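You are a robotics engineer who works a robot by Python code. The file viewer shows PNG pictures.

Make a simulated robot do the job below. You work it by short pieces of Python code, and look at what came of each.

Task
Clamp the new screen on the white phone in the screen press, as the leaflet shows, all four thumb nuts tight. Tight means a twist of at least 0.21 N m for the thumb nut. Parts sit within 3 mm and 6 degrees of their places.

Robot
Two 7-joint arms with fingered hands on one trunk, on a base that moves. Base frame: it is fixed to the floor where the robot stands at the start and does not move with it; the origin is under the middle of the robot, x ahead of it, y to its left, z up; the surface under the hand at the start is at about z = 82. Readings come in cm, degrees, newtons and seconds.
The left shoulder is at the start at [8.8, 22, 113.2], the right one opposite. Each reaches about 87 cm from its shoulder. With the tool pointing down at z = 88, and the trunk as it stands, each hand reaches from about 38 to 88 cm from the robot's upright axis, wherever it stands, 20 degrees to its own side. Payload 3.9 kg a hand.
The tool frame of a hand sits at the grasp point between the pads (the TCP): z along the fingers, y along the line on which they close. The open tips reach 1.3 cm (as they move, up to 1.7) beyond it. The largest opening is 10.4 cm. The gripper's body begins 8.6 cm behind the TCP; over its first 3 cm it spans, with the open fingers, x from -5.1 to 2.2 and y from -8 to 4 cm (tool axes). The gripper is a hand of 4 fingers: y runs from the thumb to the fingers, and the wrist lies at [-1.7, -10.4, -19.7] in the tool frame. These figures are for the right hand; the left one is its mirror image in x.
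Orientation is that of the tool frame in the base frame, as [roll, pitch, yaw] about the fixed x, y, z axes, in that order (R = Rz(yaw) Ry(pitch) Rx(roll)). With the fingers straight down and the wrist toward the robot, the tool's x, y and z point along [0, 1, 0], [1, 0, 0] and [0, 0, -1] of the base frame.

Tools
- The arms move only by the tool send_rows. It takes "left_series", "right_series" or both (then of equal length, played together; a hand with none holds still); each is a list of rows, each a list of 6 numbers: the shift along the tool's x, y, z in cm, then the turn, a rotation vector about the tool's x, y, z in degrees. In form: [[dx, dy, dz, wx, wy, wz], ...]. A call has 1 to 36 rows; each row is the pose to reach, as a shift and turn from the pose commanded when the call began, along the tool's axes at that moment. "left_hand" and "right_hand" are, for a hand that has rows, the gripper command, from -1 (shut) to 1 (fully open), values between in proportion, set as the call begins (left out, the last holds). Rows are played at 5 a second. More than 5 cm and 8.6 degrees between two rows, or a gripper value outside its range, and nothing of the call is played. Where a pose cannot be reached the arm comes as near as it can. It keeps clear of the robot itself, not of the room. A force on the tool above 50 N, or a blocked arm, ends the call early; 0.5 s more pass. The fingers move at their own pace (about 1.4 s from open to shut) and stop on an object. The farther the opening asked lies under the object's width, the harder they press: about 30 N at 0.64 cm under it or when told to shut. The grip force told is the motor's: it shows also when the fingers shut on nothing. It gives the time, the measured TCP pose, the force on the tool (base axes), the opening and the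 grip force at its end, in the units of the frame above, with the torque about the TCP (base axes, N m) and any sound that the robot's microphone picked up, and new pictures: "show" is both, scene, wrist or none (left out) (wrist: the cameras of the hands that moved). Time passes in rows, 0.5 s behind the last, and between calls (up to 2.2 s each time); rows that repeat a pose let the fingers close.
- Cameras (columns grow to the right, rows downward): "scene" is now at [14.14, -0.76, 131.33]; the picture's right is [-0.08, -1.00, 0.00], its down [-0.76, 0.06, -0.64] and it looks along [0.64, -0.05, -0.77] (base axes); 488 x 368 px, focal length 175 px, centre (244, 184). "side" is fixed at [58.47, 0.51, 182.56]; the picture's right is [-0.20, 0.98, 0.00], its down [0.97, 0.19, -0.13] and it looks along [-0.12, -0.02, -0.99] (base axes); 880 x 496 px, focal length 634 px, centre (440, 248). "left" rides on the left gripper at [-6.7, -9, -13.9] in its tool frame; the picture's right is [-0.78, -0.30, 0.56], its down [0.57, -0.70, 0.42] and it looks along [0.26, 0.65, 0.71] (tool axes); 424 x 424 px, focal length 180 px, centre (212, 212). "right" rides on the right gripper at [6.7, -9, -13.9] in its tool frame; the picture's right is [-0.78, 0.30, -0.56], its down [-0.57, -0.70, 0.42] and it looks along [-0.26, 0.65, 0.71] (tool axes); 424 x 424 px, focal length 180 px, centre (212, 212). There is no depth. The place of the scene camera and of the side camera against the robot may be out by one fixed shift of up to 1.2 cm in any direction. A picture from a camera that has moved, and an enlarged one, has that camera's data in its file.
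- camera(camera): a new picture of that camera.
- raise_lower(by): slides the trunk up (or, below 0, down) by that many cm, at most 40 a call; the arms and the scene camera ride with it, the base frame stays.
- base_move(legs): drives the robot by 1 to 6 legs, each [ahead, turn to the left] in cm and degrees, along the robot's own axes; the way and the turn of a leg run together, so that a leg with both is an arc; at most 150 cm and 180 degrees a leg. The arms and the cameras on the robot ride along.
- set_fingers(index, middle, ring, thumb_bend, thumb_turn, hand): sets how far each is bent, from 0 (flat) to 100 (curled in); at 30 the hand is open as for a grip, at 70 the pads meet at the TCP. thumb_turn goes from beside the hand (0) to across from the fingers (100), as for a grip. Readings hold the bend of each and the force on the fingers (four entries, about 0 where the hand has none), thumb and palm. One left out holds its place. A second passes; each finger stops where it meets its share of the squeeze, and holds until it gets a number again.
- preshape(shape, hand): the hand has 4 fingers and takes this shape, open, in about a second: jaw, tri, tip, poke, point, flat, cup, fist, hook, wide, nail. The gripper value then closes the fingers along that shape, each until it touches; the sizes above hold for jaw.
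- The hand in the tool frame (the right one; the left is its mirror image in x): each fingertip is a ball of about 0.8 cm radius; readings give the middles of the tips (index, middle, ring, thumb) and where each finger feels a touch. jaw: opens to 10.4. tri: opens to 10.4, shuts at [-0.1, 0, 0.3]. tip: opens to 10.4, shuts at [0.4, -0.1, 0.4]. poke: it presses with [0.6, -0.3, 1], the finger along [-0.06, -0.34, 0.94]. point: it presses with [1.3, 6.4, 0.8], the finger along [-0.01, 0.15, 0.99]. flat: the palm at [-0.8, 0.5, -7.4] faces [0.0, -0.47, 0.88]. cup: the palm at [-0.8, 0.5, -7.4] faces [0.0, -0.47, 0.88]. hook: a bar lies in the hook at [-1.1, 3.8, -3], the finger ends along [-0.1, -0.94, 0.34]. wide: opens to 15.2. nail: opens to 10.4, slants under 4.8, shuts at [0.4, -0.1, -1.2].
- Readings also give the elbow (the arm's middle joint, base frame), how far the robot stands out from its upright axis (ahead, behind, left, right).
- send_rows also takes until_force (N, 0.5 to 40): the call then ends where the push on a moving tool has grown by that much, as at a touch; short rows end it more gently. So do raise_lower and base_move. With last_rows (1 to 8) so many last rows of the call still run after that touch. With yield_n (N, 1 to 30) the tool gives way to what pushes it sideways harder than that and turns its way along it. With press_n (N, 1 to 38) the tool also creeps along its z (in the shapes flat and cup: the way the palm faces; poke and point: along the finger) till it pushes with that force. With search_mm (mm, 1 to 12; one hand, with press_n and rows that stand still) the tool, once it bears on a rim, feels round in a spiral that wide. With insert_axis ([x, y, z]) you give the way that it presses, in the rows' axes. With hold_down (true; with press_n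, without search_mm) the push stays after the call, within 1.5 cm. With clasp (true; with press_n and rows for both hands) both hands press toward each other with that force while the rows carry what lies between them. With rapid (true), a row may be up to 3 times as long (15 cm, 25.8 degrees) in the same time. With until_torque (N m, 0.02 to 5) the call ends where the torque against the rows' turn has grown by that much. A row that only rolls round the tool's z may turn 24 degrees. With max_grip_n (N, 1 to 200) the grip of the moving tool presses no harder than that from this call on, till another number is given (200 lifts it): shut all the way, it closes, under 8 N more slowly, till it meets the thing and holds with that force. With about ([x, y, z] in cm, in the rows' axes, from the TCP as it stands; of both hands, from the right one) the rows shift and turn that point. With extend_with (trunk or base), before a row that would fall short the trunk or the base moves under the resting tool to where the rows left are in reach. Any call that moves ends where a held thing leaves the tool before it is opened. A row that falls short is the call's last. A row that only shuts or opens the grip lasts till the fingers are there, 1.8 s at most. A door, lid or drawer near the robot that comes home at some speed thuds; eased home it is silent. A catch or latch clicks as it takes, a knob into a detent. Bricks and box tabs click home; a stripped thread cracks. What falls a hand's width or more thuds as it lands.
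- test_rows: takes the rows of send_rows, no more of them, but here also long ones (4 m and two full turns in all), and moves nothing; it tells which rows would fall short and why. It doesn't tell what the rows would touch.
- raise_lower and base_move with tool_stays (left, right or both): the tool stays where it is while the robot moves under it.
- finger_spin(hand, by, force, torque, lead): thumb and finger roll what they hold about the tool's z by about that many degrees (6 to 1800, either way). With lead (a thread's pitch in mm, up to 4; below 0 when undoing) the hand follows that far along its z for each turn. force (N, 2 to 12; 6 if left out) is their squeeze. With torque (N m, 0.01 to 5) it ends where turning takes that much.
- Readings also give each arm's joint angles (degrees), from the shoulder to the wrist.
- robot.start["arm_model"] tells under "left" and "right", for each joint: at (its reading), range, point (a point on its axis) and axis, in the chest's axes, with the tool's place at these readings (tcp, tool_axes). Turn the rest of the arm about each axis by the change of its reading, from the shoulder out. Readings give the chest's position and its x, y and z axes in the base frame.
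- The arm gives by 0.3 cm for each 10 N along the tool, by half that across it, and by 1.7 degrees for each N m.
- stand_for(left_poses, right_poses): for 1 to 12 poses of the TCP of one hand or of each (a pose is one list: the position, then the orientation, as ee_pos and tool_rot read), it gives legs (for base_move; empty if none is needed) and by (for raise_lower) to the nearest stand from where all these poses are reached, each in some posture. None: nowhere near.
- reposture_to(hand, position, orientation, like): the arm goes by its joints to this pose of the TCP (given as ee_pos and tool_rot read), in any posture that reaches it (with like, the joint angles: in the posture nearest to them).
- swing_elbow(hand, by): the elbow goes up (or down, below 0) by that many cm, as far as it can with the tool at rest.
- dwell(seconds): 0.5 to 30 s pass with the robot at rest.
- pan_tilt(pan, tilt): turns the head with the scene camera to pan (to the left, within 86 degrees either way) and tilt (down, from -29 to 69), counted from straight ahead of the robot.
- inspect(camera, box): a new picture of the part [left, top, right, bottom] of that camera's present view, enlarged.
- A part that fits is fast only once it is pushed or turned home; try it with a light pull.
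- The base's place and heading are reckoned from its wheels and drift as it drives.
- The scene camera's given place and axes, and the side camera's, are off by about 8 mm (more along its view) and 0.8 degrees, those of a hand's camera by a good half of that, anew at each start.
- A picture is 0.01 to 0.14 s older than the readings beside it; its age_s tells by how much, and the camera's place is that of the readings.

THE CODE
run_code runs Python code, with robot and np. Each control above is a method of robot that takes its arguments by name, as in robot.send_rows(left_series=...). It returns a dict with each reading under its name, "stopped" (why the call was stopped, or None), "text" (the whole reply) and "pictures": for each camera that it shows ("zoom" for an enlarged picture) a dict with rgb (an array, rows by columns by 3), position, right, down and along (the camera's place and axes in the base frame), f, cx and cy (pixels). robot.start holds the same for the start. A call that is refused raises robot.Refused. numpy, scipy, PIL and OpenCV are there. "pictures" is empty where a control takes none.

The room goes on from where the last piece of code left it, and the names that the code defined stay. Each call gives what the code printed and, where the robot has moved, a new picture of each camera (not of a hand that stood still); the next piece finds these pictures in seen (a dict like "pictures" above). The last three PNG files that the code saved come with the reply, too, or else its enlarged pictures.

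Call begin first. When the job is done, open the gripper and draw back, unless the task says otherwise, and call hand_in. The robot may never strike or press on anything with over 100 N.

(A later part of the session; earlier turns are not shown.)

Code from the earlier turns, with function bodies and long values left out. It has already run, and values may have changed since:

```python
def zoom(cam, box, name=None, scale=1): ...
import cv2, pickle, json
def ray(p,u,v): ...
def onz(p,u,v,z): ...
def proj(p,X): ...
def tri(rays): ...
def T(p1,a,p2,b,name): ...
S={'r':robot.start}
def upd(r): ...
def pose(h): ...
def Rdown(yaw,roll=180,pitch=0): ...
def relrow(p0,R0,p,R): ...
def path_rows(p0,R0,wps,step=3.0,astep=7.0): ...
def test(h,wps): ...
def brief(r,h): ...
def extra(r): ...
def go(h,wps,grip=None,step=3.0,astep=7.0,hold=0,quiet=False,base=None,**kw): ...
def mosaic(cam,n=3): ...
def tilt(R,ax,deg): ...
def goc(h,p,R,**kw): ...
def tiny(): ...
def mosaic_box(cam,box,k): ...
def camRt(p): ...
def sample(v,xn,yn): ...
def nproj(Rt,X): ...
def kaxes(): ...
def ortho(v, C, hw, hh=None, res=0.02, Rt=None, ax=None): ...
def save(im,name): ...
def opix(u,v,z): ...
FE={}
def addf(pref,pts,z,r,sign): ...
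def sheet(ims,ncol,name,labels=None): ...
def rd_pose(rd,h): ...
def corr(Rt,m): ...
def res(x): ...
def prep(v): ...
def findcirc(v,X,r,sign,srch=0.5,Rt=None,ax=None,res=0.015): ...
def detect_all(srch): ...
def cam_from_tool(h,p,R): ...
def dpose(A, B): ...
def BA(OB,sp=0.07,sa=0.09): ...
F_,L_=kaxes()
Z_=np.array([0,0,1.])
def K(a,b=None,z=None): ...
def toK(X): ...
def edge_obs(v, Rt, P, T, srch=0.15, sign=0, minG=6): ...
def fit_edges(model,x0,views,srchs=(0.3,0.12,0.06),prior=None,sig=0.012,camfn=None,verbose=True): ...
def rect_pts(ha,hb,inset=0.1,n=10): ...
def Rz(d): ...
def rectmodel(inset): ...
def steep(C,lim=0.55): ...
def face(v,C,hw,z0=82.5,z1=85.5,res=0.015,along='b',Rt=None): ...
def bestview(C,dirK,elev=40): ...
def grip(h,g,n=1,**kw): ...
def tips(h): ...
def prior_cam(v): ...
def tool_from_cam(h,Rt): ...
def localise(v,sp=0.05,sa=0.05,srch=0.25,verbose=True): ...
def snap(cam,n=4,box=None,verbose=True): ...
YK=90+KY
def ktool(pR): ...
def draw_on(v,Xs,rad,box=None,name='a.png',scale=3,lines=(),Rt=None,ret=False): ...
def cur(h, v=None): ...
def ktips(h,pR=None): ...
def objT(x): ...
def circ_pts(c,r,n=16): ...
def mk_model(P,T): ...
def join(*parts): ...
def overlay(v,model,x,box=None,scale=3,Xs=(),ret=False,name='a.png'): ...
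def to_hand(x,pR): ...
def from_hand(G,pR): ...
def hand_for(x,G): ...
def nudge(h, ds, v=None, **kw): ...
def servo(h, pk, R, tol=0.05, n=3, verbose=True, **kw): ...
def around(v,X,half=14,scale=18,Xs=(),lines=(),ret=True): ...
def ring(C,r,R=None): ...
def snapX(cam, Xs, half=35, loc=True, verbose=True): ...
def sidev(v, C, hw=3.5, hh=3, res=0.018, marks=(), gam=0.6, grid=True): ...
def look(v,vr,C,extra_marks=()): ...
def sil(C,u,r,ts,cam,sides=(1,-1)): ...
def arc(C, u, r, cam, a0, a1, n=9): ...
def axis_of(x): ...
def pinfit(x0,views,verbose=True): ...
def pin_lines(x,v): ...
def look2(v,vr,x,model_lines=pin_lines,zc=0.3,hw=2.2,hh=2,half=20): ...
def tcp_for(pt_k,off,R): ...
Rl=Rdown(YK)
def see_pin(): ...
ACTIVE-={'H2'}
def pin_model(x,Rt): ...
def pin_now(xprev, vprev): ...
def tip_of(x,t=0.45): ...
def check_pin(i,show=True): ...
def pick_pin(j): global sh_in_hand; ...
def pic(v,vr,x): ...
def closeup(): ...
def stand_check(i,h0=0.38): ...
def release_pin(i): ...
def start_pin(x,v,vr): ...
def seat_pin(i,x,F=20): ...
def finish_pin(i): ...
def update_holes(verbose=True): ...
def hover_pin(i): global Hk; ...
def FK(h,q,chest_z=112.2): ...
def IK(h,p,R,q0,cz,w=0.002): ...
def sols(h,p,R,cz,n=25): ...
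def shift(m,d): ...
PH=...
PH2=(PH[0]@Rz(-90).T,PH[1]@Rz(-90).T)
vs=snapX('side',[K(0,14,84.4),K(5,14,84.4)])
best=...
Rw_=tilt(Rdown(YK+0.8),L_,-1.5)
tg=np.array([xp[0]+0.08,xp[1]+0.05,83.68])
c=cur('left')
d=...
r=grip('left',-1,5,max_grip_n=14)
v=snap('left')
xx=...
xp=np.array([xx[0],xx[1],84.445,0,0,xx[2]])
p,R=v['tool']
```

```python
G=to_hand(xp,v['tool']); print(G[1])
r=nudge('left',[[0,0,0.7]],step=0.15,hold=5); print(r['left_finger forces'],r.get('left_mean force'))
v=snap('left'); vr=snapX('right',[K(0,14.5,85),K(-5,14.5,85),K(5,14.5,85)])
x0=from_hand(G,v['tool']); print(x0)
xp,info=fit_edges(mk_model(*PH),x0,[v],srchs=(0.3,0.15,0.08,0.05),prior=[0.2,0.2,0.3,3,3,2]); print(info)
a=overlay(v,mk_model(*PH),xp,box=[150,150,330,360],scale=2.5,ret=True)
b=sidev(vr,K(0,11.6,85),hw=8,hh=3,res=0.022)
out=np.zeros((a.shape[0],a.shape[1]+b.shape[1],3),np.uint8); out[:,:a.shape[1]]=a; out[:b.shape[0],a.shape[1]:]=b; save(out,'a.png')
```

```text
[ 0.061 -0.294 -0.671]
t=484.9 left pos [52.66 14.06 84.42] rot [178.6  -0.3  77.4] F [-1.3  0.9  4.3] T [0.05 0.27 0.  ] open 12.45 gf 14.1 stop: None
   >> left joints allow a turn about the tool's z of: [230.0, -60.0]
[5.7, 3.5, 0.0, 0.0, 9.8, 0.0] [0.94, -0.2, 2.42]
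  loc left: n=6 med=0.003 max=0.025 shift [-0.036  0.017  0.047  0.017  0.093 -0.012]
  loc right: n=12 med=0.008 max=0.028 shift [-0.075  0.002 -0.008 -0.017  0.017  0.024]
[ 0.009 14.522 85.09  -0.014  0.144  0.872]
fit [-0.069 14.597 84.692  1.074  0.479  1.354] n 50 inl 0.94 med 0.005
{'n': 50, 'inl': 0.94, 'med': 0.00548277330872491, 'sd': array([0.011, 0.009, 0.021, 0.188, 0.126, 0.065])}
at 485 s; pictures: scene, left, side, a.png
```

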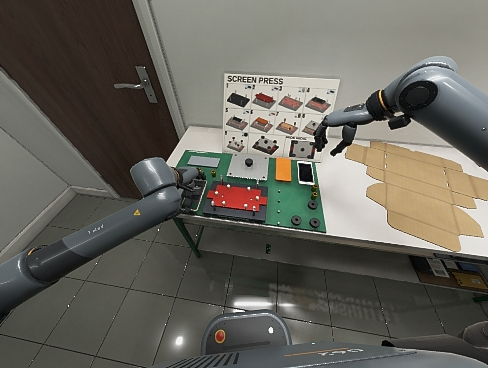

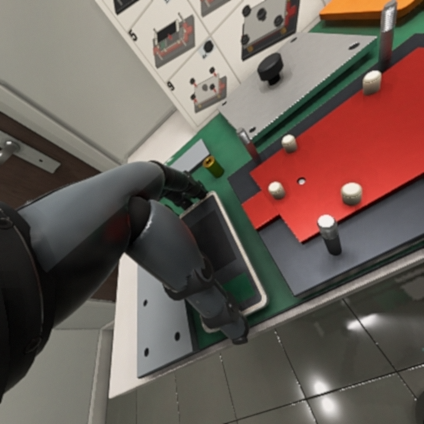

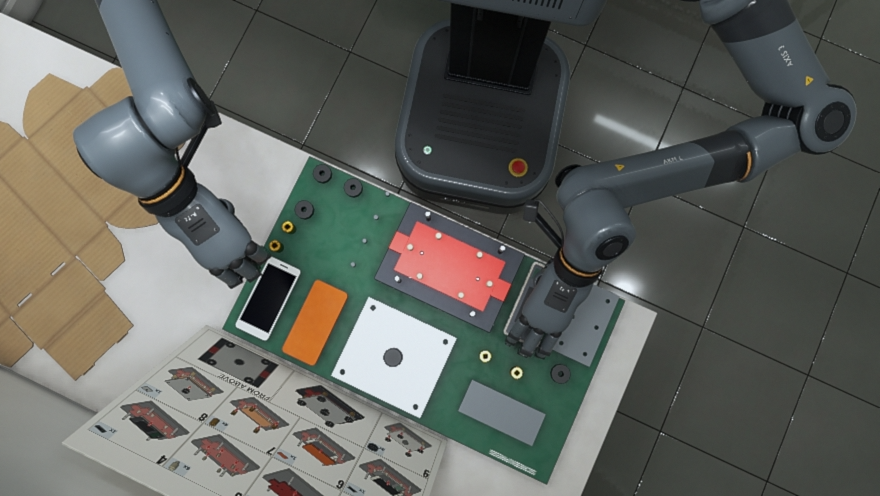

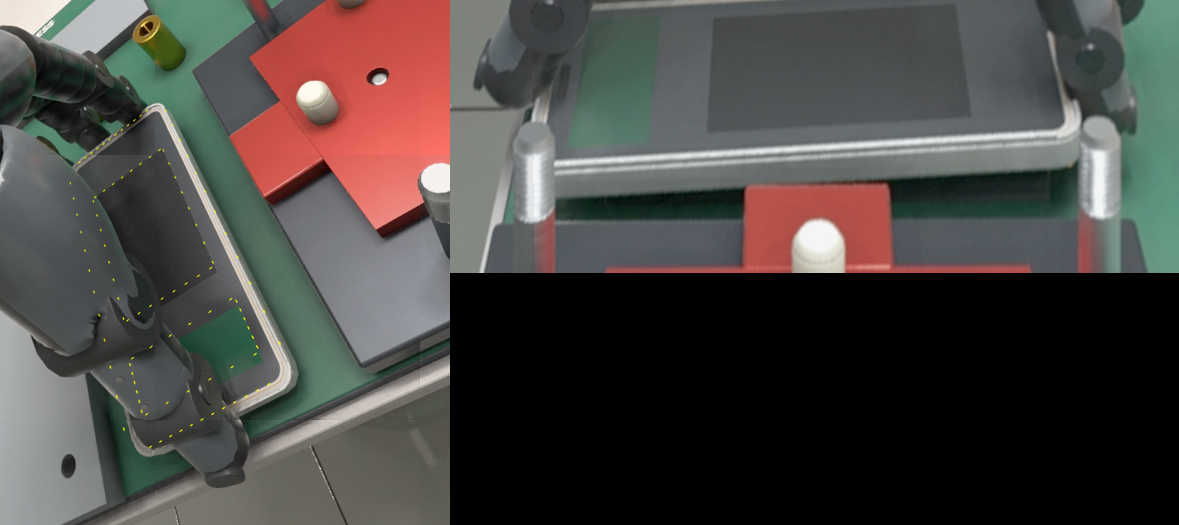

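```python
r=nudge('left',[[0,0,-0.66]],step=0.12,hold=2); print(r['left_finger forces'],r.get('left_mean force'))
r=grip('left',0.76,4)
v=snap('left'); print(ktool(v['tool']),ktips('left',v['tool']))
def phone_flat(y0,views,z=84.445,M=None,multi=(0,)):
    best=None; M=M or PH
    for da in multi:
        xx,info=fit_edges(lambda y,Rt:mk_model(*M)(np.array([y[0],y[1],z,0,0,y[2]]),Rt),np.array(y0)+[da,0,0],views,srchs=(0.25,0.1,0.05),prior=[0.5,0.5,3])
        if best is None or info['inl']*info['n']>best[1]: best=(xx,info['inl']*info['n'])
    return np.array([best[0][0],best[0][1],z,0,0,best[0][2]])
vr=snapX('right',[K(0,14.5,85),K(-5,14.5,85),K(5,14.5,85)])
xp=phone_flat([0,14.5,1],[v,vr],multi=(0,-0.3,0.3))
a=overlay(v,mk_model(*PH),xp,box=[150,150,330,360],scale=2.5,ret=True)
b=sidev(vr,K(0,11.6,84.5),hw=8,hh=3,res=0.022)
out=np.zeros((a.shape[0],a.shape[1]+b.shape[1],3),np.uint8); out[:,:a.shape[1]]=a; out[:b.shape[0],a.shape[1]:]=b; save(out,'a.png')
```

```text
t=486.9 left pos [52.71 13.93 84.53] rot [179.1  -0.3  77.5] F [ 3.  -2.  13.5] T [0.18 0.65 0.04] open 10.87 gf 13.9 stop: None
   >> left joints allow a turn about the tool's z of: [230.0, -60.0]
[8.8, 3.8, 1.3, 0.0, 27.5, 0.0] [2.7, -0.59, 14.24]
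  loc left: n=6 med=0.005 max=0.021 shift [-0.066  0.065  0.034 -0.012  0.133  0.049]
(array([ 0.467, 14.452, 84.546]), array([ 0.142, -0.85 ,  1.004])) [[ 7.82  13.219 85.271]
 [ 7.977 15.723 85.21 ]
 [ 7.858 18.19  85.595]
 [-7.14  14.338 84.983]]
  loc right: n=13 med=0.007 max=0.030 shift [-0.058 -0.032 -0.017 -0.004  0.011  0.036]
fit [-0.053 14.491 -0.936] n 67 inl 0.76 med 0.011
fit [-0.261 14.505 -0.752] n 66 inl 0.79 med 0.012
fit [ 0.445 14.478 -1.012] n 63 inl 0.70 med 0.011
at 489 s; pictures: scene, left, side, a.png
```

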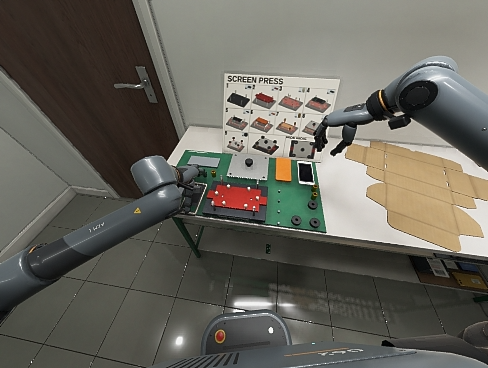

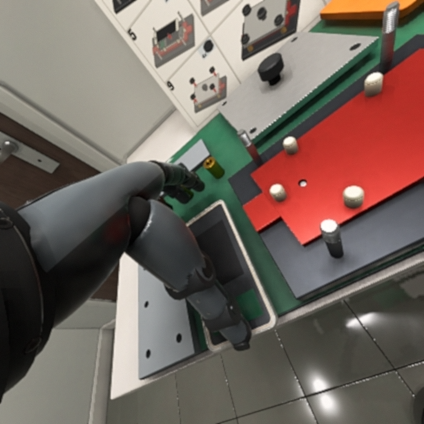

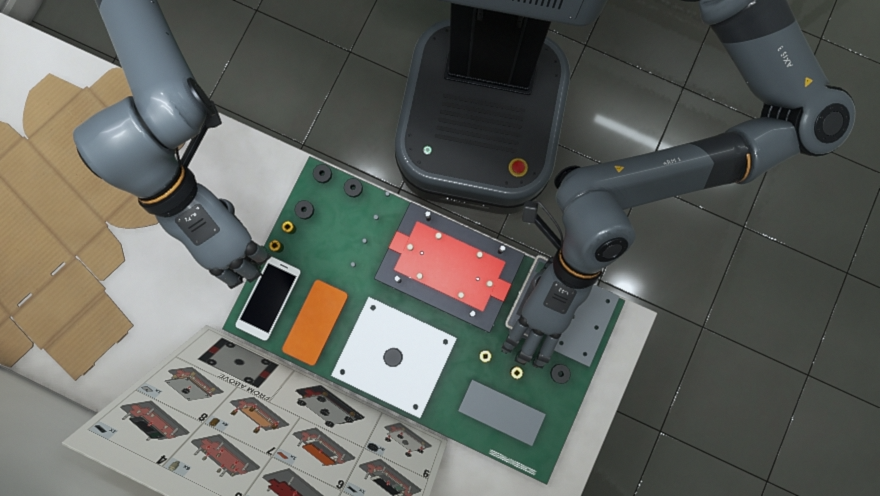

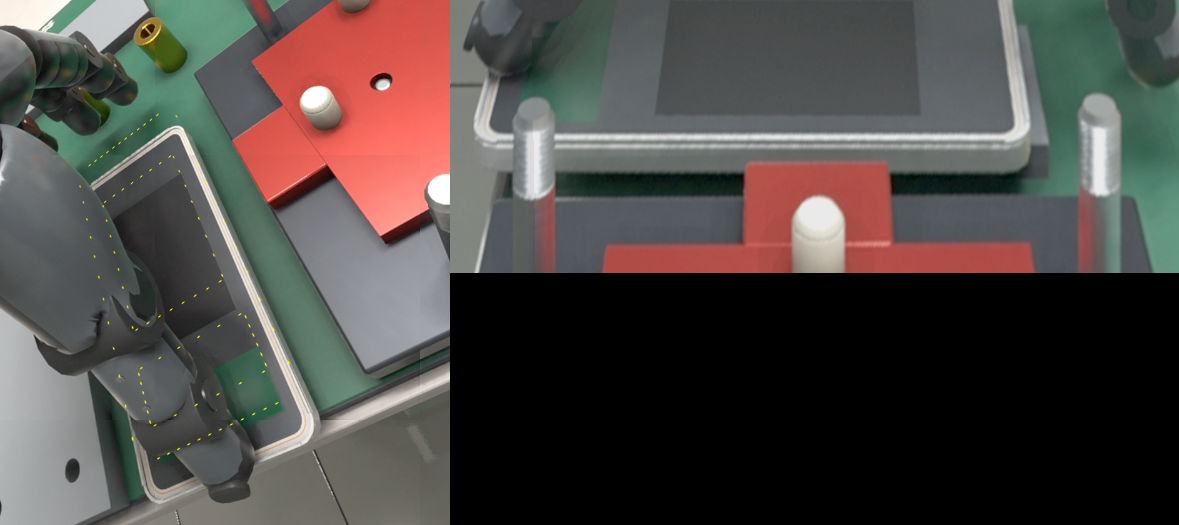

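```python
r=nudge('left',[[0,0,1],[0,0,8]],step=0.7,hold=1)
r=go('left',[(K(-2,24,94),Rl)],hold=1,quiet=True)
v=snap('left'); vs=snapX('side',[K(-4,14,84.4),K(3,14,84.4)])
xp=phone_flat([-1.2,14.5,-0.8],[v,vs],multi=(0,-0.3,0.3))
im=ortho(vs,K(0,14.5,84.4),6.5,9,res=0.02)[0]
save(im,'a.png')
```

```text
t=492.1 left pos [52.73 14.23 91.63] rot [178.7  -0.3  77.4] F [0.5 0.2 0.2] T [-0.01 -0.01  0.03] open 13.43 gf 0.1 stop: None
   >> left joints allow a turn about the tool's z of: [230.0, -100.0]
  loc left: n=5 med=0.005 max=0.008 shift [-0.012 -0.107  0.053 -0.012 -0.058  0.01 ]
fit [-1.382 14.481 -1.682] n 208 inl 1.00 med 0.004
fit [-1.382 14.481 -1.683] n 208 inl 1.00 med 0.004
fit [-1.051 14.471 -1.682] n 117 inl 0.91 med 0.003
at 493 s; pictures: scene, left, side, a.png
```

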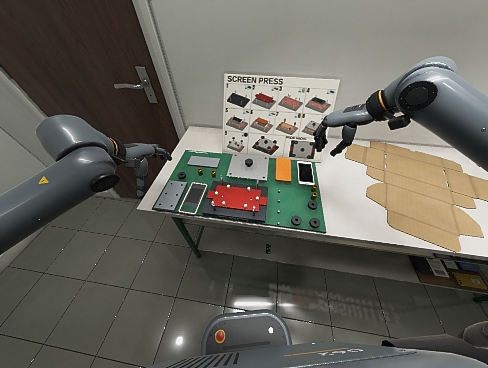

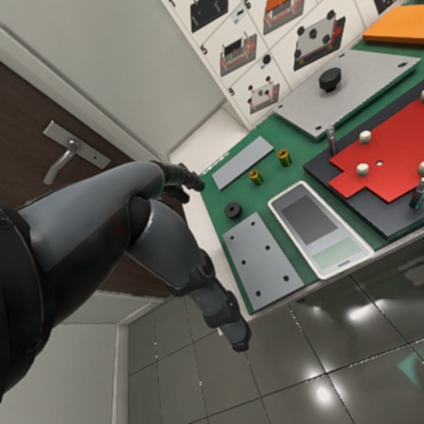

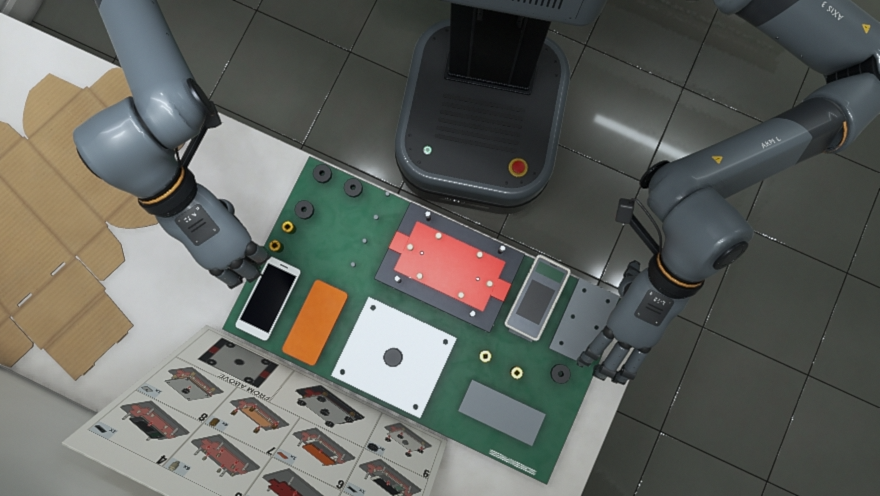

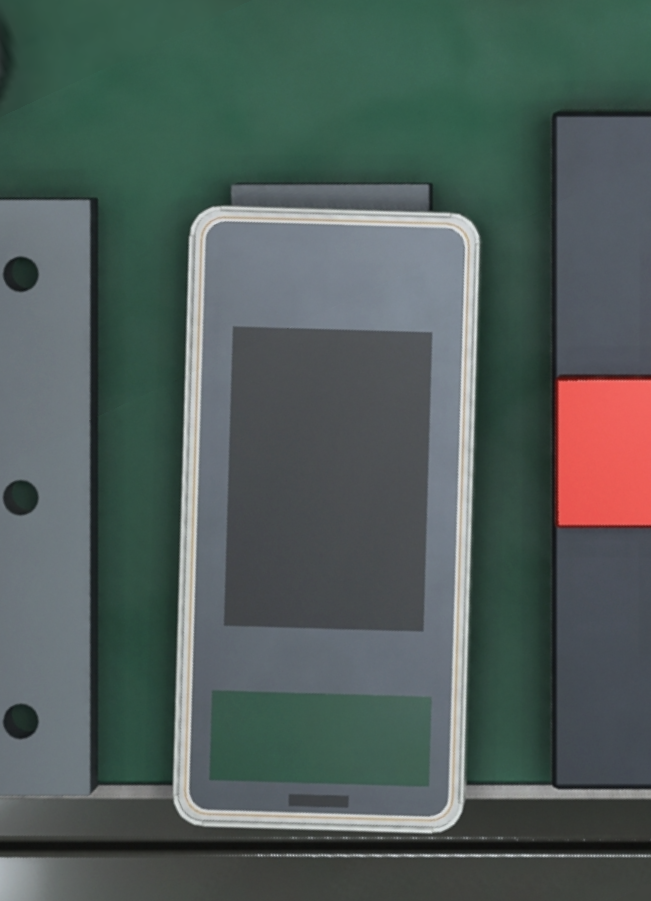

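```python
tp=tips('left'); print(tp)
yf=tp[:2,1].mean(); far=xp[0]+6.2
tg=np.array([far+0.8+0.35-yf,14.3+0.2,84.52+tp[1,2]])
r=go('left',[(K(tg[0],tg[1],93),Rl),(K(tg+[0,0,2.0]),Rl)],base=v['tool'],hold=2,quiet=True)
c=cur('left'); d=tg-toK(c[0]); print(ktool(c))
r=nudge('left',[[d[0],d[1],-0.4],d+[0,0,0.15]],step=0.3,hold=2,until_force=2.5,quiet=True); print(r['stopped'])
v=snapX('left',[K(4,14,84.4)]); kt=ktips('left',v['tool']); print(kt)
gap=kt[:2,0].mean()-0.8-far; print('gap',gap)
dz=84.52-kt[1,2]
r=nudge('left',[[-gap*0.5,0,dz*0.8],[-gap,0,dz*0.8],[-gap-1.3,0.28,dz*0.8]],step=0.15,hold=2,until_force=4); 
r=nudge('left',[[0.4,0,0.1],[0.4,0,6]],step=0.8,hold=1,quiet=True)
r=go('left',[(K(-2,24,94),Rl)],hold=1,quiet=True)
v=snap('left'); vs=snapX('side',[K(-6,14,84.4),K(1,14,84.4)])
xp=phone_flat([-2.6,14.6,0],[v,vs],multi=(0,-0.3,0.3))
save(ortho(vs,K(-1.5,14.5,84.4),6.5,8,res=0.03)[0],'a.png')
```

```text
[[-1.36  7.34 -0.62]
 [ 1.14  7.54 -0.55]
 [ 3.61  7.47 -0.93]
 [-0.01 -7.64 -0.71]]
(array([-1.618, 14.687, 85.948]), array([-0.128,  0.216, -0.014]))
None
  loc left: n=6 med=0.003 max=0.018 shift [-0.066  0.01   0.007 -0.031 -0.019 -0.003]
[[ 5.939 13.02  84.757]
 [ 6.14  15.52  84.681]
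 [ 6.072 17.991 85.057]
 [-9.04  14.377 84.897]]
gap 0.4215288946571265
t=500.8 left pos [49.29 15.12 84.05] rot [-179.9    0.1   76.4] F [1.7 0.6 0.4] T [0.   0.02 0.01] open 13.58 gf 0.0 stop: None
   >> left joints allow a turn about the tool's z of: [230.0, -100.0]
  loc left: n=6 med=0.003 max=0.007 shift [-0.027 -0.019  0.068 -0.051 -0.045  0.034]
fit [-2.519 14.582 -0.502] n 208 inl 1.00 med 0.004
fit [-2.937 14.585 -0.491] n 112 inl 0.94 med 0.004
fit [-2.519 14.582 -0.502] n 208 inl 1.00 med 0.004
at 504 s; pictures: scene, side, a.png
```

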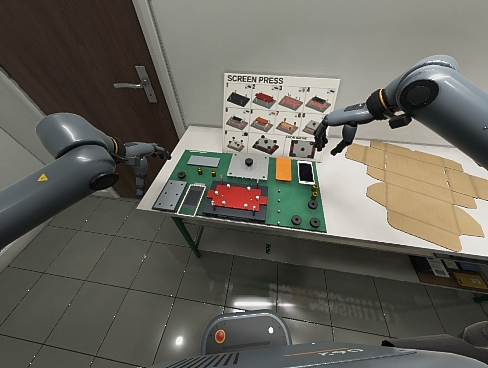

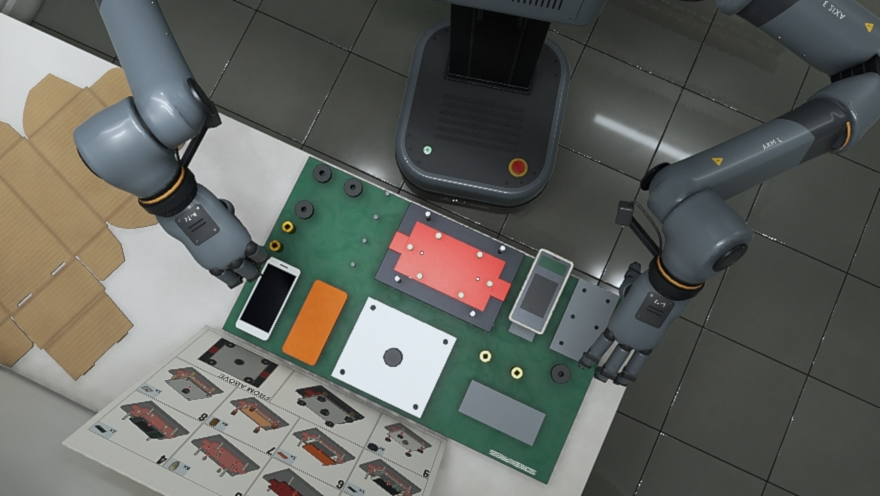

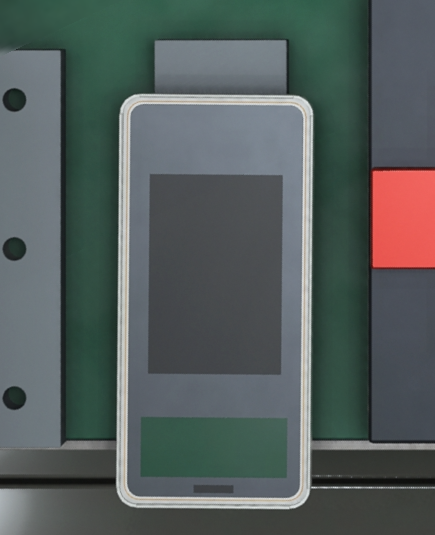

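```python
upd(robot.preshape(shape='tri',hand='left'))
R166=Rdown(YK+90-0.5)
wp=[(K(-2.6,16,94),Rdown(YK+45)),(K(-2.6,14.6,92),R166),(K(-2.6,14.6,86.6),R166)]
t=test('left',wp+[(K(-2.6,14.6,84.6),R166)]); print(t); assert t.startswith('every')
r=go('left',wp,grip=0.14,hold=3); print(tips('left'),r['left_joint angles'])
v=snap('left'); print(ktool(v['tool'])); print(ktips('left',v['tool']))
vc=snapX('scene',[K(-2.6,14.6,85.5)])
def bz(vc,a,bc=14.6,zc=85.3,hw=6.5,hh=3,res=0.016,marks=()):
    im,ok=ortho(vc,K(a,bc,zc),hw,hh,res=res,ax=(Z_,L_))
    im=np.ascontiguousarray(np.clip(255*(im/255)**0.55,0,255).astype(np.uint8)); n,m=im.shape[1]//2,im.shape[0]//2
    for b in marks: cv2.line(im,(int(n-(b-bc)/res),0),(int(n-(b-bc)/res),im.shape[0]),(255,255,0),1)
    return im
save(bz(vc,-2.6,marks=[9.95,11.68,17.48,19.29]),'a.png')
p,R=v['tool']; overlay(v,mk_model(*PH),xp,box=[130,150,330,330],scale=3,Xs=[p+R@t for t in tips('left')[[0,1,3]]],name='b.png')
```

```text
every row is in reach
left fingertips at the last pose, as now bent (base frame): [[52.4, 20.4, 84.3], [50.2, 21.0, 84.3], [46.8, 15.1, 89.6], [48.4, 9.1, 84.5]]
t=509.4 left pos [49.71 15.04 86.53] rot [179.9   0.2 165.8] F [ 0.4 -0.6  0.2] T [ 0.01  0.   -0.02] open 5.93 gf 0.1 stop: None
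   >> left joints allow a turn about the tool's z of: [120.0, -10.0]
[[-0.95  3.88  0.4 ]
 [ 1.04  3.78  0.35]
 [ 3.04 -0.74 -5.4 ]
 [-0.06 -3.7   0.35]] [86.0, 54.8, -92.6, 122.8, 74.1, -105.6, 161.5]
  loc left: n=4 med=0.011 max=0.023 shift [-0.074  0.03  -0.003 -0.006 -0.033 -0.006]
(array([-2.798, 14.678, 86.544]), array([-0.068, -0.28 , 89.452]))
[[-1.809 18.55  86.157]
 [-3.8   18.469 86.199]
 [-5.866 13.954 91.931]
 [-2.772 10.978 86.186]]
  loc scene: n=13 med=0.005 max=0.045 shift [ 0.005  0.027 -0.025  0.016 -0.001  0.007]
at 509 s; pictures: scene, left, side, a.png, b.png
```

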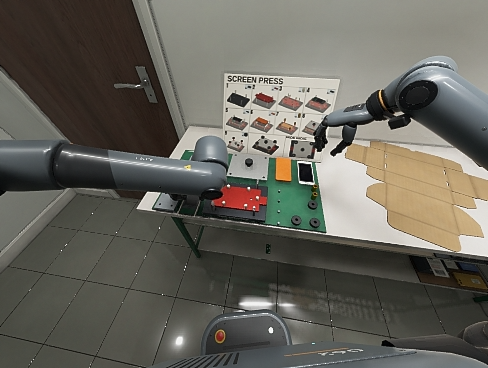

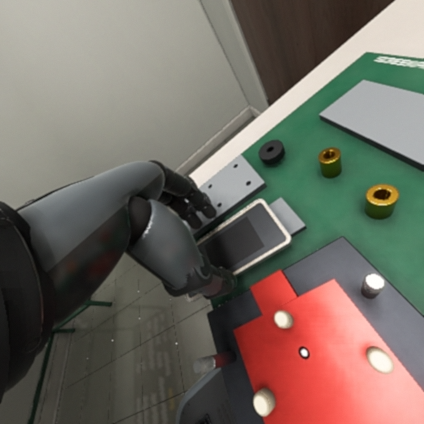

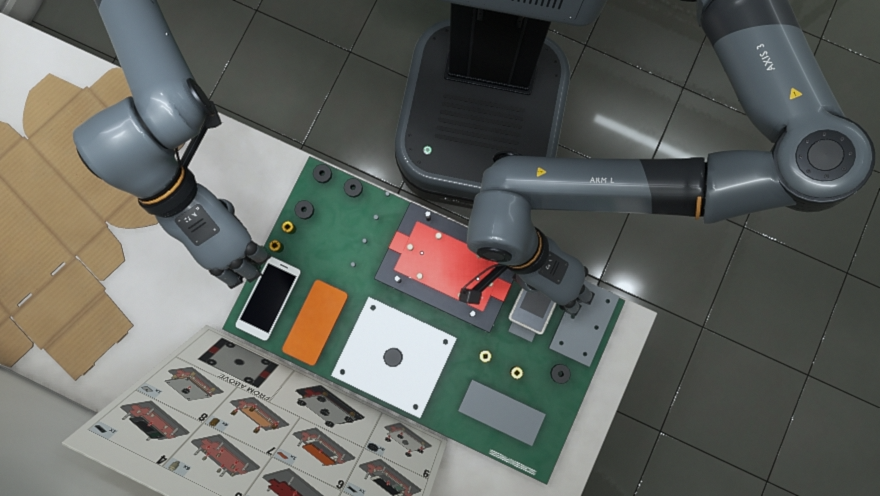

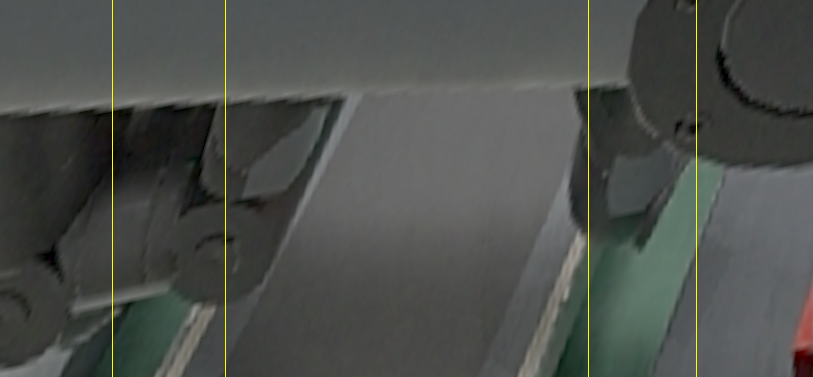

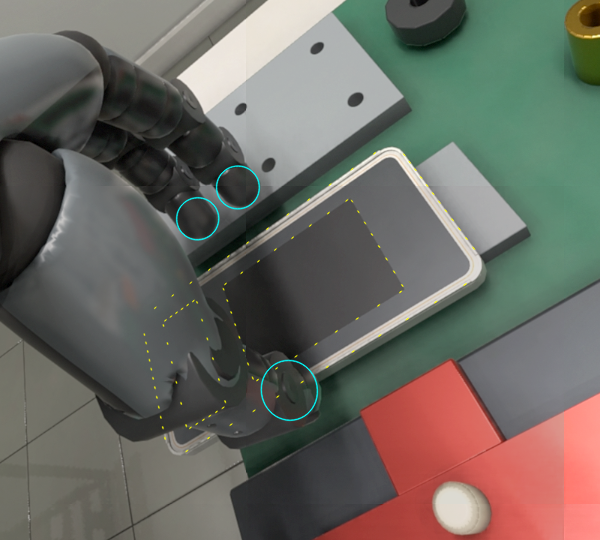

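```python
def creep(h,goal_fn,n=6,dzmax=0.5,F=3.5,tol=0.06,X=None):
    for k in range(n):
        v=snapX(h,[X if X is not None else cur(h)[0]],verbose=False); d=goal_fn(v); print('  d',d,'n',len(v.get('loc',{})),'F',S['r'][h+'_ft_force'],S['r'][h+'_finger forces'])
        if np.abs(d).max()<tol: break
        lat=np.hypot(d[0],d[1])
        dz=max(d[2],-dzmax) if (abs(d[1])<0.1 and abs(d[0])<0.2) else 0
        r=nudge(h,[[d[0]*0.6,d[1]*0.6,dz*0.9]],step=0.12,hold=1,until_force=F,quiet=True)
        if r['stopped']: print('  stopped by force'); v=snapX(h,[cur(h)[0]],verbose=False); print('  d',goal_fn(v),r[h+'_ft_force'],r[h+'_finger forces']); break
    return v
ACTIVE|={'P0','P2','P6','P1','P5','P7'}
def goal(v):
    kt=ktips('left',v['tool']); return np.array([-2.62-kt[3,0],10.8-kt[3,1],84.25-kt[[0,1,3],2].mean()])
v=creep('left',goal,n=10)
print(ktips('left',v['tool']))
vc=snapX('scene',[K(-2.6,14.6,85.5)])
a=bz(vc,-2.6,marks=[9.95,11.68,17.48,19.29],res=0.02)
p,R=v['tool']; b=overlay(v,mk_model(*PH),xp,box=[150,170,300,310],scale=4,Xs=[p+R@t for t in tips('left')[[0,1,3]]],ret=True)
out=np.zeros((b.shape[0],a.shape[1]+b.shape[1],3),np.uint8); out[:,:b.shape[1]]=b; out[:a.shape[0],b.shape[1]:]=a; save(out,'a.png')
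```

```text
d [ 0.153 -0.178 -1.926] n 5 F [0.4, -0.6, 0.2] [0.1, 0.0, 0.1, 0.0, 0.0, 0.0]
  d [ 0.01  -0.102 -1.932] n 5 F [0.1, 0.1, 0.0] [0.1, 0.0, 0.0, 0.1, 0.0, 0.0]
  d [-0.008  0.01  -1.895] n 4 F [0.2, 0.6, 0.5] [0.0, 0.0, 0.0, 0.0, 0.0, 0.0]
  d [-0.028  0.014 -1.416] n 5 F [0.2, 0.0, 0.0] [0.1, 0.0, 0.0, 0.1, 0.0, 0.0]
  d [-0.119  0.056 -1.009] n 4 F [0.3, 0.0, 0.2] [0.0, 0.1, 0.0, 0.0, 0.1, 0.0]
  d [-0.046 -0.003 -0.649] n 4 F [0.2, 0.6, 0.1] [0.0, 0.0, 0.0, 0.1, 0.4, 0.0]
  d [ 0.028 -0.114 -0.207] n 4 F [0.4, 2.2, 0.9] [0.1, 0.0, 0.1, 0.0, 3.0, 0.0]
  d [ 0.085 -0.046 -0.195] n 4 F [0.4, 4.0, 1.0] [0.0, 0.0, 0.0, 0.0, 4.4, 0.0]
  d [-0.002 -0.127 -0.103] n 4 F [1.2, 4.9, 2.8] [0.1, 0.0, 0.0, 0.0, 6.7, 0.0]
  d [-0.006 -0.116 -0.094] n 4 F [0.2, 7.8, 2.9] [0.0, 0.0, 0.0, 0.1, 8.5, 0.0]
[[-1.619 18.478 84.31 ]
 [-3.61  18.395 84.35 ]
 [-5.678 13.891 90.088]
 [-2.614 10.916 84.373]]
  loc scene: n=16 med=0.009 max=0.031 shift [-0.002  0.015 -0.013  0.006  0.003  0.008]
at 519 s; pictures: scene, left, side, a.png
```

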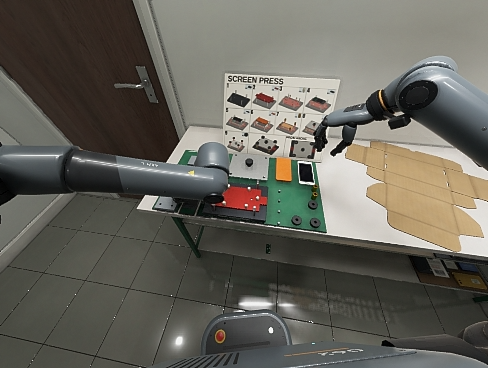

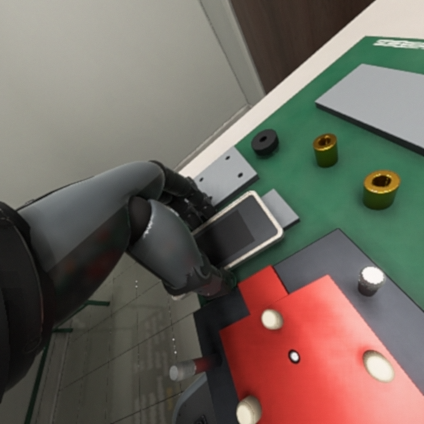

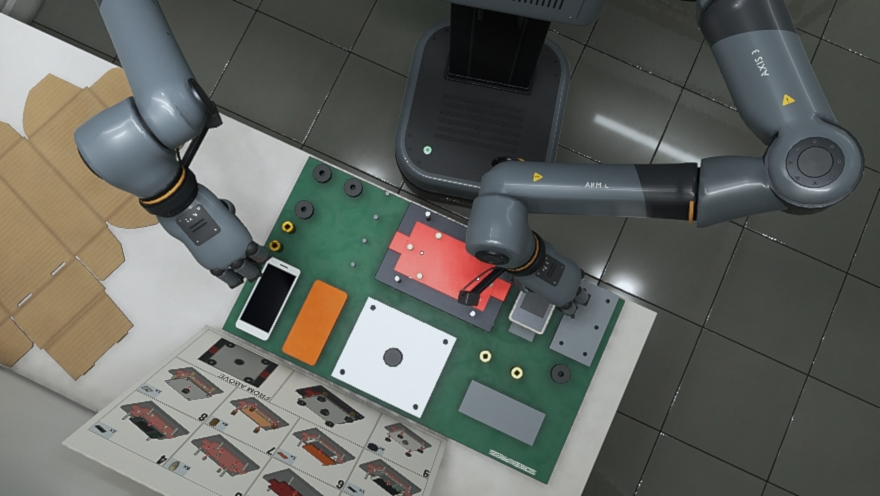

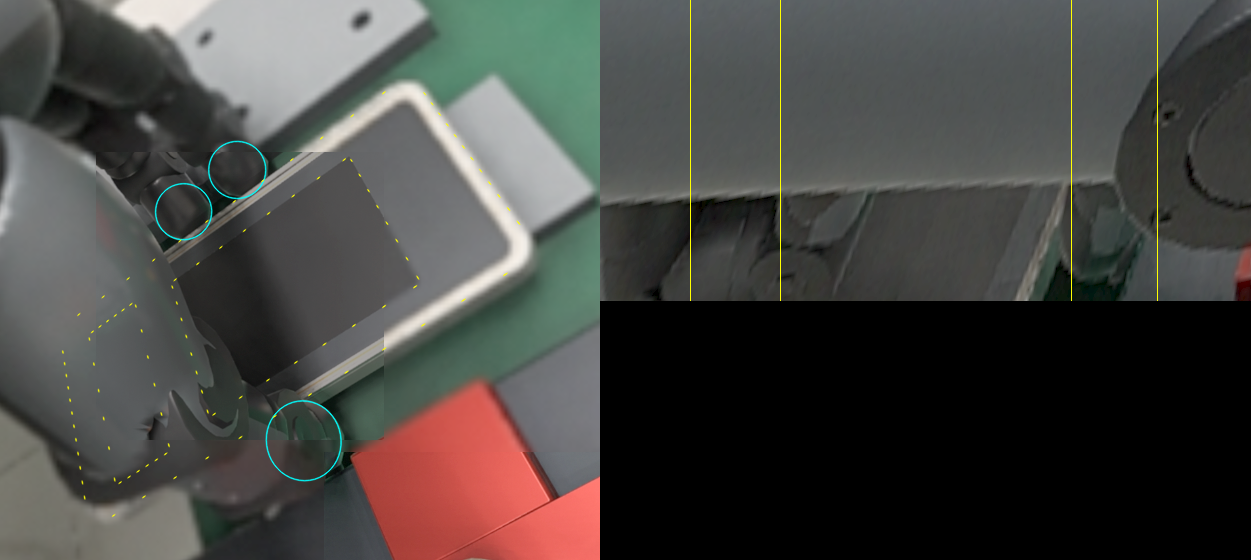

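```python
r=nudge('left',[[0,0.17,0],[0,0.17,-0.08]],step=0.1,hold=3); print(r['left_finger forces'],r.get('left_mean force'))
v=snapX('left',[cur('left')[0]],verbose=False); kt=ktips('left',v['tool']); print(kt[[0,1,3]])
dz=84.2-kt[[0,1,3],2].mean()
if dz<-0.05:
    r=nudge('left',[[0,0,dz]],step=0.08,hold=2,until_force=3); print(r['left_finger forces'])
r=grip('left',-1,5,max_grip_n=12); brief(r,'left'); print(r['left_finger forces'],r.get('left_mean force'))
v=snap('left'); print(ktips('left',v['tool'])[[0,1,3]])
xp=phone_flat(xp[[0,1,5]],[v])
p,R=v['tool']; overlay(v,mk_model(*PH),xp,box=[150,170,310,310],scale=4,Xs=[p+R@t for t in tips('left')[[0,1,3]]])
```

```text
t=520.8 left pos [49.84 15.01 84.66] rot [-179.9    0.1  165.7] F [0.  4.3 3.6] T [-0.12  0.02 -0.09] open 6.16 gf 0.0 stop: None
   >> left joints allow a turn about the tool's z of: [130.0, -10.0]
[0.0, 0.1, 0.0, 0.0, 6.2, 0.1] [-0.19, 6.62, 4.29]
[[-1.672 18.512 84.233]
 [-3.663 18.435 84.276]
 [-2.681 10.834 84.489]]
t=522.0 left pos [49.89 14.93 84.57] rot [-179.9    0.1  165.7] F [-0.3  3.   2. ] T [-0.11  0.05 -0.04] open 5.95 gf 0.1 stop: None
   >> left joints allow a turn about the tool's z of: [130.0, -10.0]
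[0.1, 0.0, 0.0, 0.1, 4.2, 0.0]
t=523.8 left pos [49.97 14.84 84.56] rot [179.8   0.2 165.9] F [-0.3  2.   2.3] T [-0.04  0.04 -0.04] open 5.24 gf 11.9 stop: None
[6.9, 6.0, 0.1, 0.0, 11.5, 0.1] [0.13, 1.6, 2.3]
  loc left: n=6 med=0.015 max=0.063 shift [-0.08   0.051  0.044  0.038  0.018  0.058]
[[-1.531 17.89  84.184]
 [-3.679 18.061 84.184]
 [-2.647 10.941 84.251]]
fit [-2.505 14.533 -0.723] n 53 inl 0.89 med 0.004
at 524 s; pictures: scene, left, side, a.png
```

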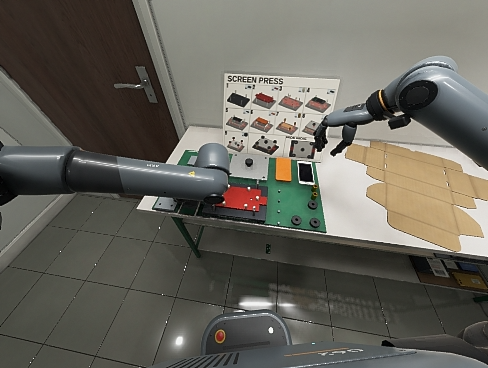

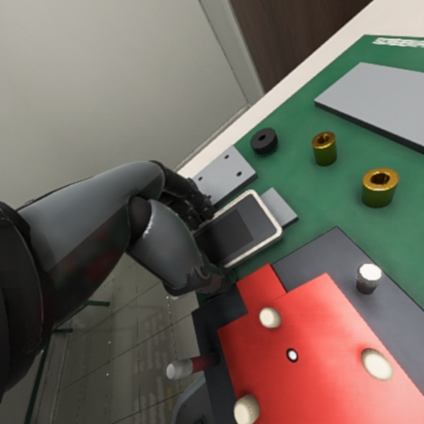

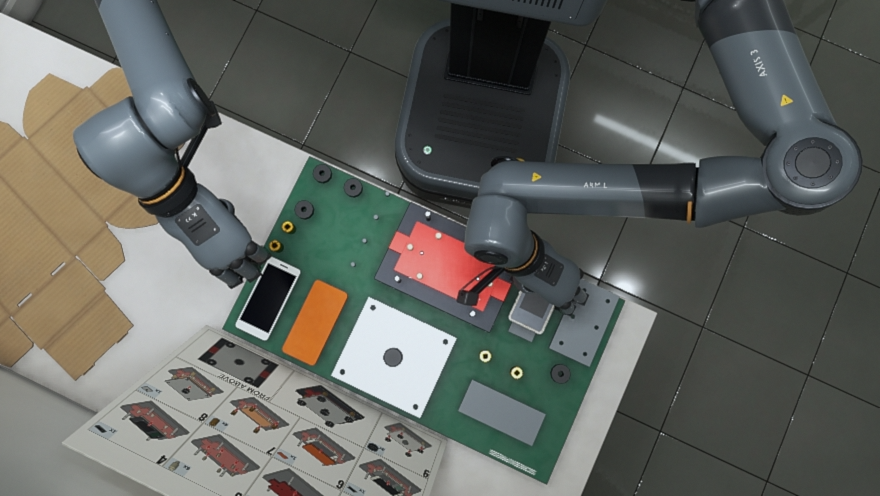

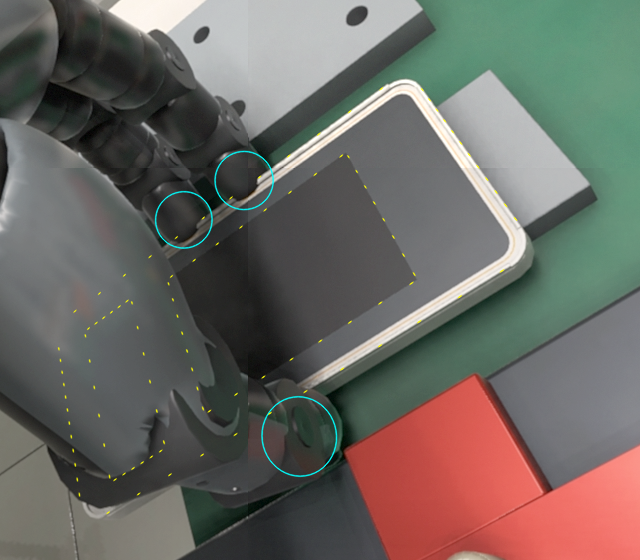

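```python
G=to_hand(xp,v['tool']); print(G[1])
r=nudge('left',[[0,0.18,0.1],[0,0.2,0.9]],step=0.15,hold=5); print(r['left_finger forces'],r.get('left_mean force'))
v=snap('left'); vr=snapX('right',[K(-2,14.5,85),K(-6,14.5,85),K(3,14.5,85)])
x0=from_hand(G,v['tool']); print(x0)
xp,info=fit_edges(mk_model(*PH),x0,[v,vr],srchs=(0.25,0.12,0.06),prior=[0.2,0.2,0.3,3,3,2]); print(info)
a=overlay(v,mk_model(*PH),xp,box=[150,170,310,310],scale=3,ret=True)
b=sidev(vr,K(-2.5,11.8,85),hw=8,hh=3,res=0.022)
out=np.zeros((a.shape[0],a.shape[1]+b.shape[1],3),np.uint8); out[:,:a.shape[1]]=a; out[:b.shape[0],a.shape[1]:]=b; save(out,'a.png')
```

```text
[-0.089  0.014  0.096]
t=526.5 left pos [49.8  14.8  85.21] rot [179.8   0.2 165.9] F [ 0.3  0.3 -1.4] T [ 0.    0.   -0.02] open 5.23 gf 11.9 stop: None
   >> left joints allow a turn about the tool's z of: [120.0, -10.0]
[6.2, 5.5, 0.0, 0.0, 11.7, 0.0] [0.04, -0.06, -0.89]
  loc left: n=6 med=0.013 max=0.051 shift [-0.071 -0.004 -0.006  0.018  0.012  0.021]
  loc right: n=16 med=0.008 max=0.108 shift [-0.103  0.031 -0.093 -0.006 -0.059  0.065]
[-2.586 14.562 85.103  0.014  0.057 -0.725]
fit [-2.568 14.543 85.026  0.325 -0.745 -0.311] n 130 inl 0.92 med 0.007
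{'n': 130, 'inl': 0.9230769230769231, 'med': 0.0067692102025983854, 'sd': array([0.002, 0.006, 0.006, 0.067, 0.06 , 0.052])}
at 527 s; pictures: scene, left, side, a.png
```

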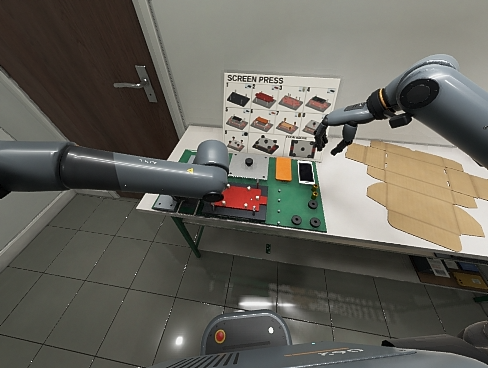

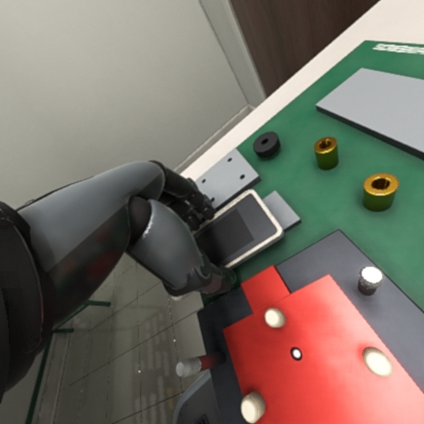

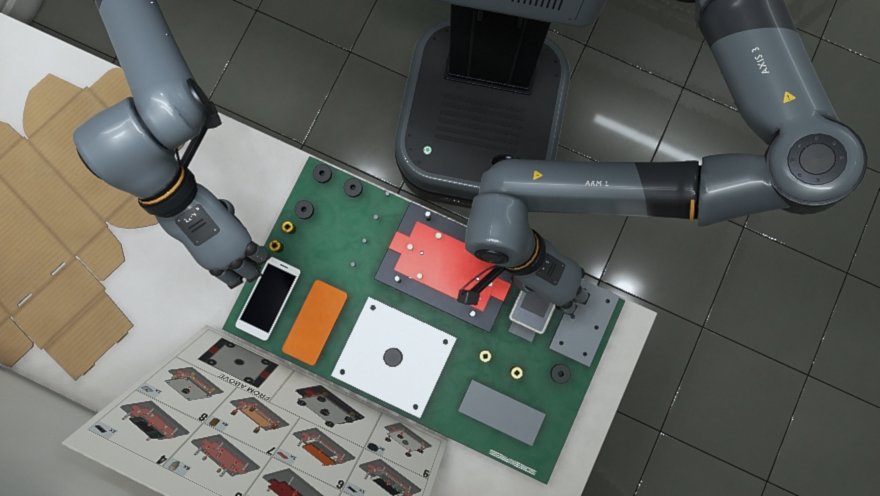

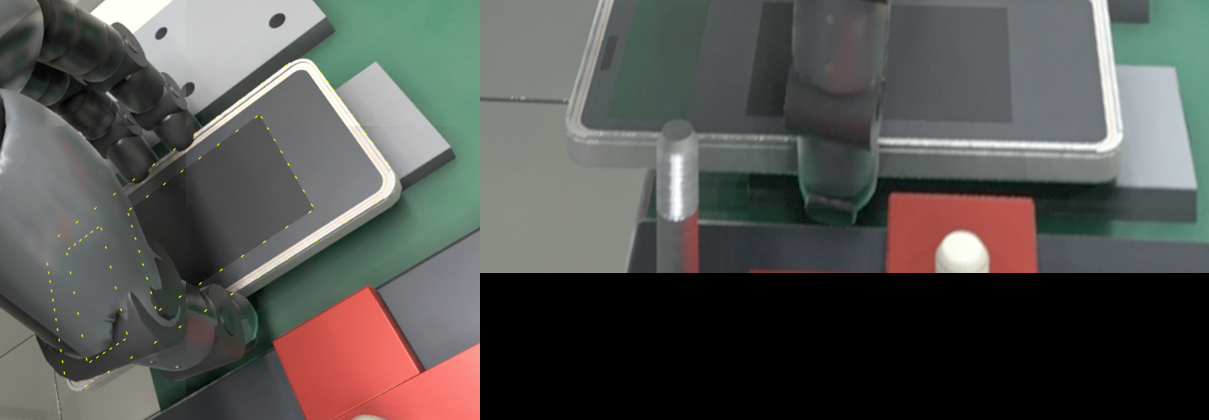

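```python
G=to_hand(xp,v['tool']); G2=(G[0]@Rz(90),G[1])   # pose of the model turned by -90 degrees
w0=hand_for([-2.55,14.75,87,0,0,-0.3],G); w1=hand_for([-2.5,14.8,92.3,0,0,-0.3],G); w2=hand_for([0,8,92.3,0,0,-45],G); w3=hand_for([0,0,92.3,0,0,0],G2)
r=go('left',[w0,w1,w2,w3],base=v['tool'],step=1.5,astep=5,hold=2); print(r['left_finger forces'])
vs=snapX('side',[K(0,-4,86),K(0,4,86)])
for n in ['st0','st1','st2','st3','pg1']:
    o=findcirc(vs,FE[n]['X'],FE[n]['r'],1,0.2); print(n,toK(o['X'])-toK(FE[n]['X']),round(float(o['score']),2))
def update_pins():
    y=update_holes()
    for i in (0,1,2,5,6,7): FE[f'P{i}']['X']=FE[f'H{i}']['X']+[0,0,1.285]
    return y
yp=update_pins()
w4=hand_for([yp[0],yp[1],87.9,0,0,yp[2]],G2)
r=go('left',[w4],base=cur('left'),step=1.0,hold=3)
v=snap('left'); vr=snapX('right',[K(0,-4,87),K(0,4,87)]); vs=snapX('side',[K(0,-4,86),K(0,4,86)])
x0=from_hand(G2,v['tool']); print(x0)
xp,info=fit_edges(mk_model(*PH2),x0,[v,vr,vs],srchs=(0.25,0.12,0.06),prior=[0.2,0.2,0.3,3,3,2]); print(info)
overlay(v,mk_model(*PH2),xp,box=[150,150,380,330],scale=3)
```

```text
t=532.2 left pos [49.01  0.11 92.66] rot [-179.9   -0.2   76. ] F [ 0.2  0.  -0.8] T [ 0.02 -0.01  0.  ] open 5.23 gf 12.6 stop: None
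   >> left joints allow a turn about the tool's z of: [50.0, -120.0]
[6.5, 5.0, 0.0, 0.0, 11.3, 0.0]
st0 [-0.003 -0.008  0.   ] 1.0
st1 [ 0.001 -0.011  0.   ] 1.0
st2 [-0.001 -0.011  0.   ] 1.0
st3 [ 0.001 -0.012  0.   ] 0.99
pg1 [0.008 0.003 0.   ] 0.97
plate pose [ 0.015 -0.006 -0.107] n 70 inl 0.99
t=533.8 left pos [49.05  0.34 87.93] rot [-179.7   -0.7   76.1] F [-0.7 -0.2 -1.4] T [ 0.01 -0.02  0.01] open 5.23 gf 11.9 stop: None
   >> left joints allow a turn about the tool's z of: [50.0, -90.0]
  loc left: n=10 med=0.005 max=0.027 shift [-0.026  0.005 -0.018  0.028 -0.038 -0.047]
  loc right: n=13 med=0.007 max=0.041 shift [-0.121  0.032 -0.093 -0.011 -0.016  0.048]
[ 0.036  0.192 87.894  0.105  0.067 -0.035]
fit [ 0.042  0.187 87.892  0.028 -0.028 -0.089] n 212 inl 0.94 med 0.005
{'n': 212, 'inl': 0.9433962264150944, 'med': 0.0053533810063924134, 'sd': array([0.001, 0.002, 0.003, 0.029, 0.078, 0.021])}
at 534 s; pictures: scene, left, side, a.png
```

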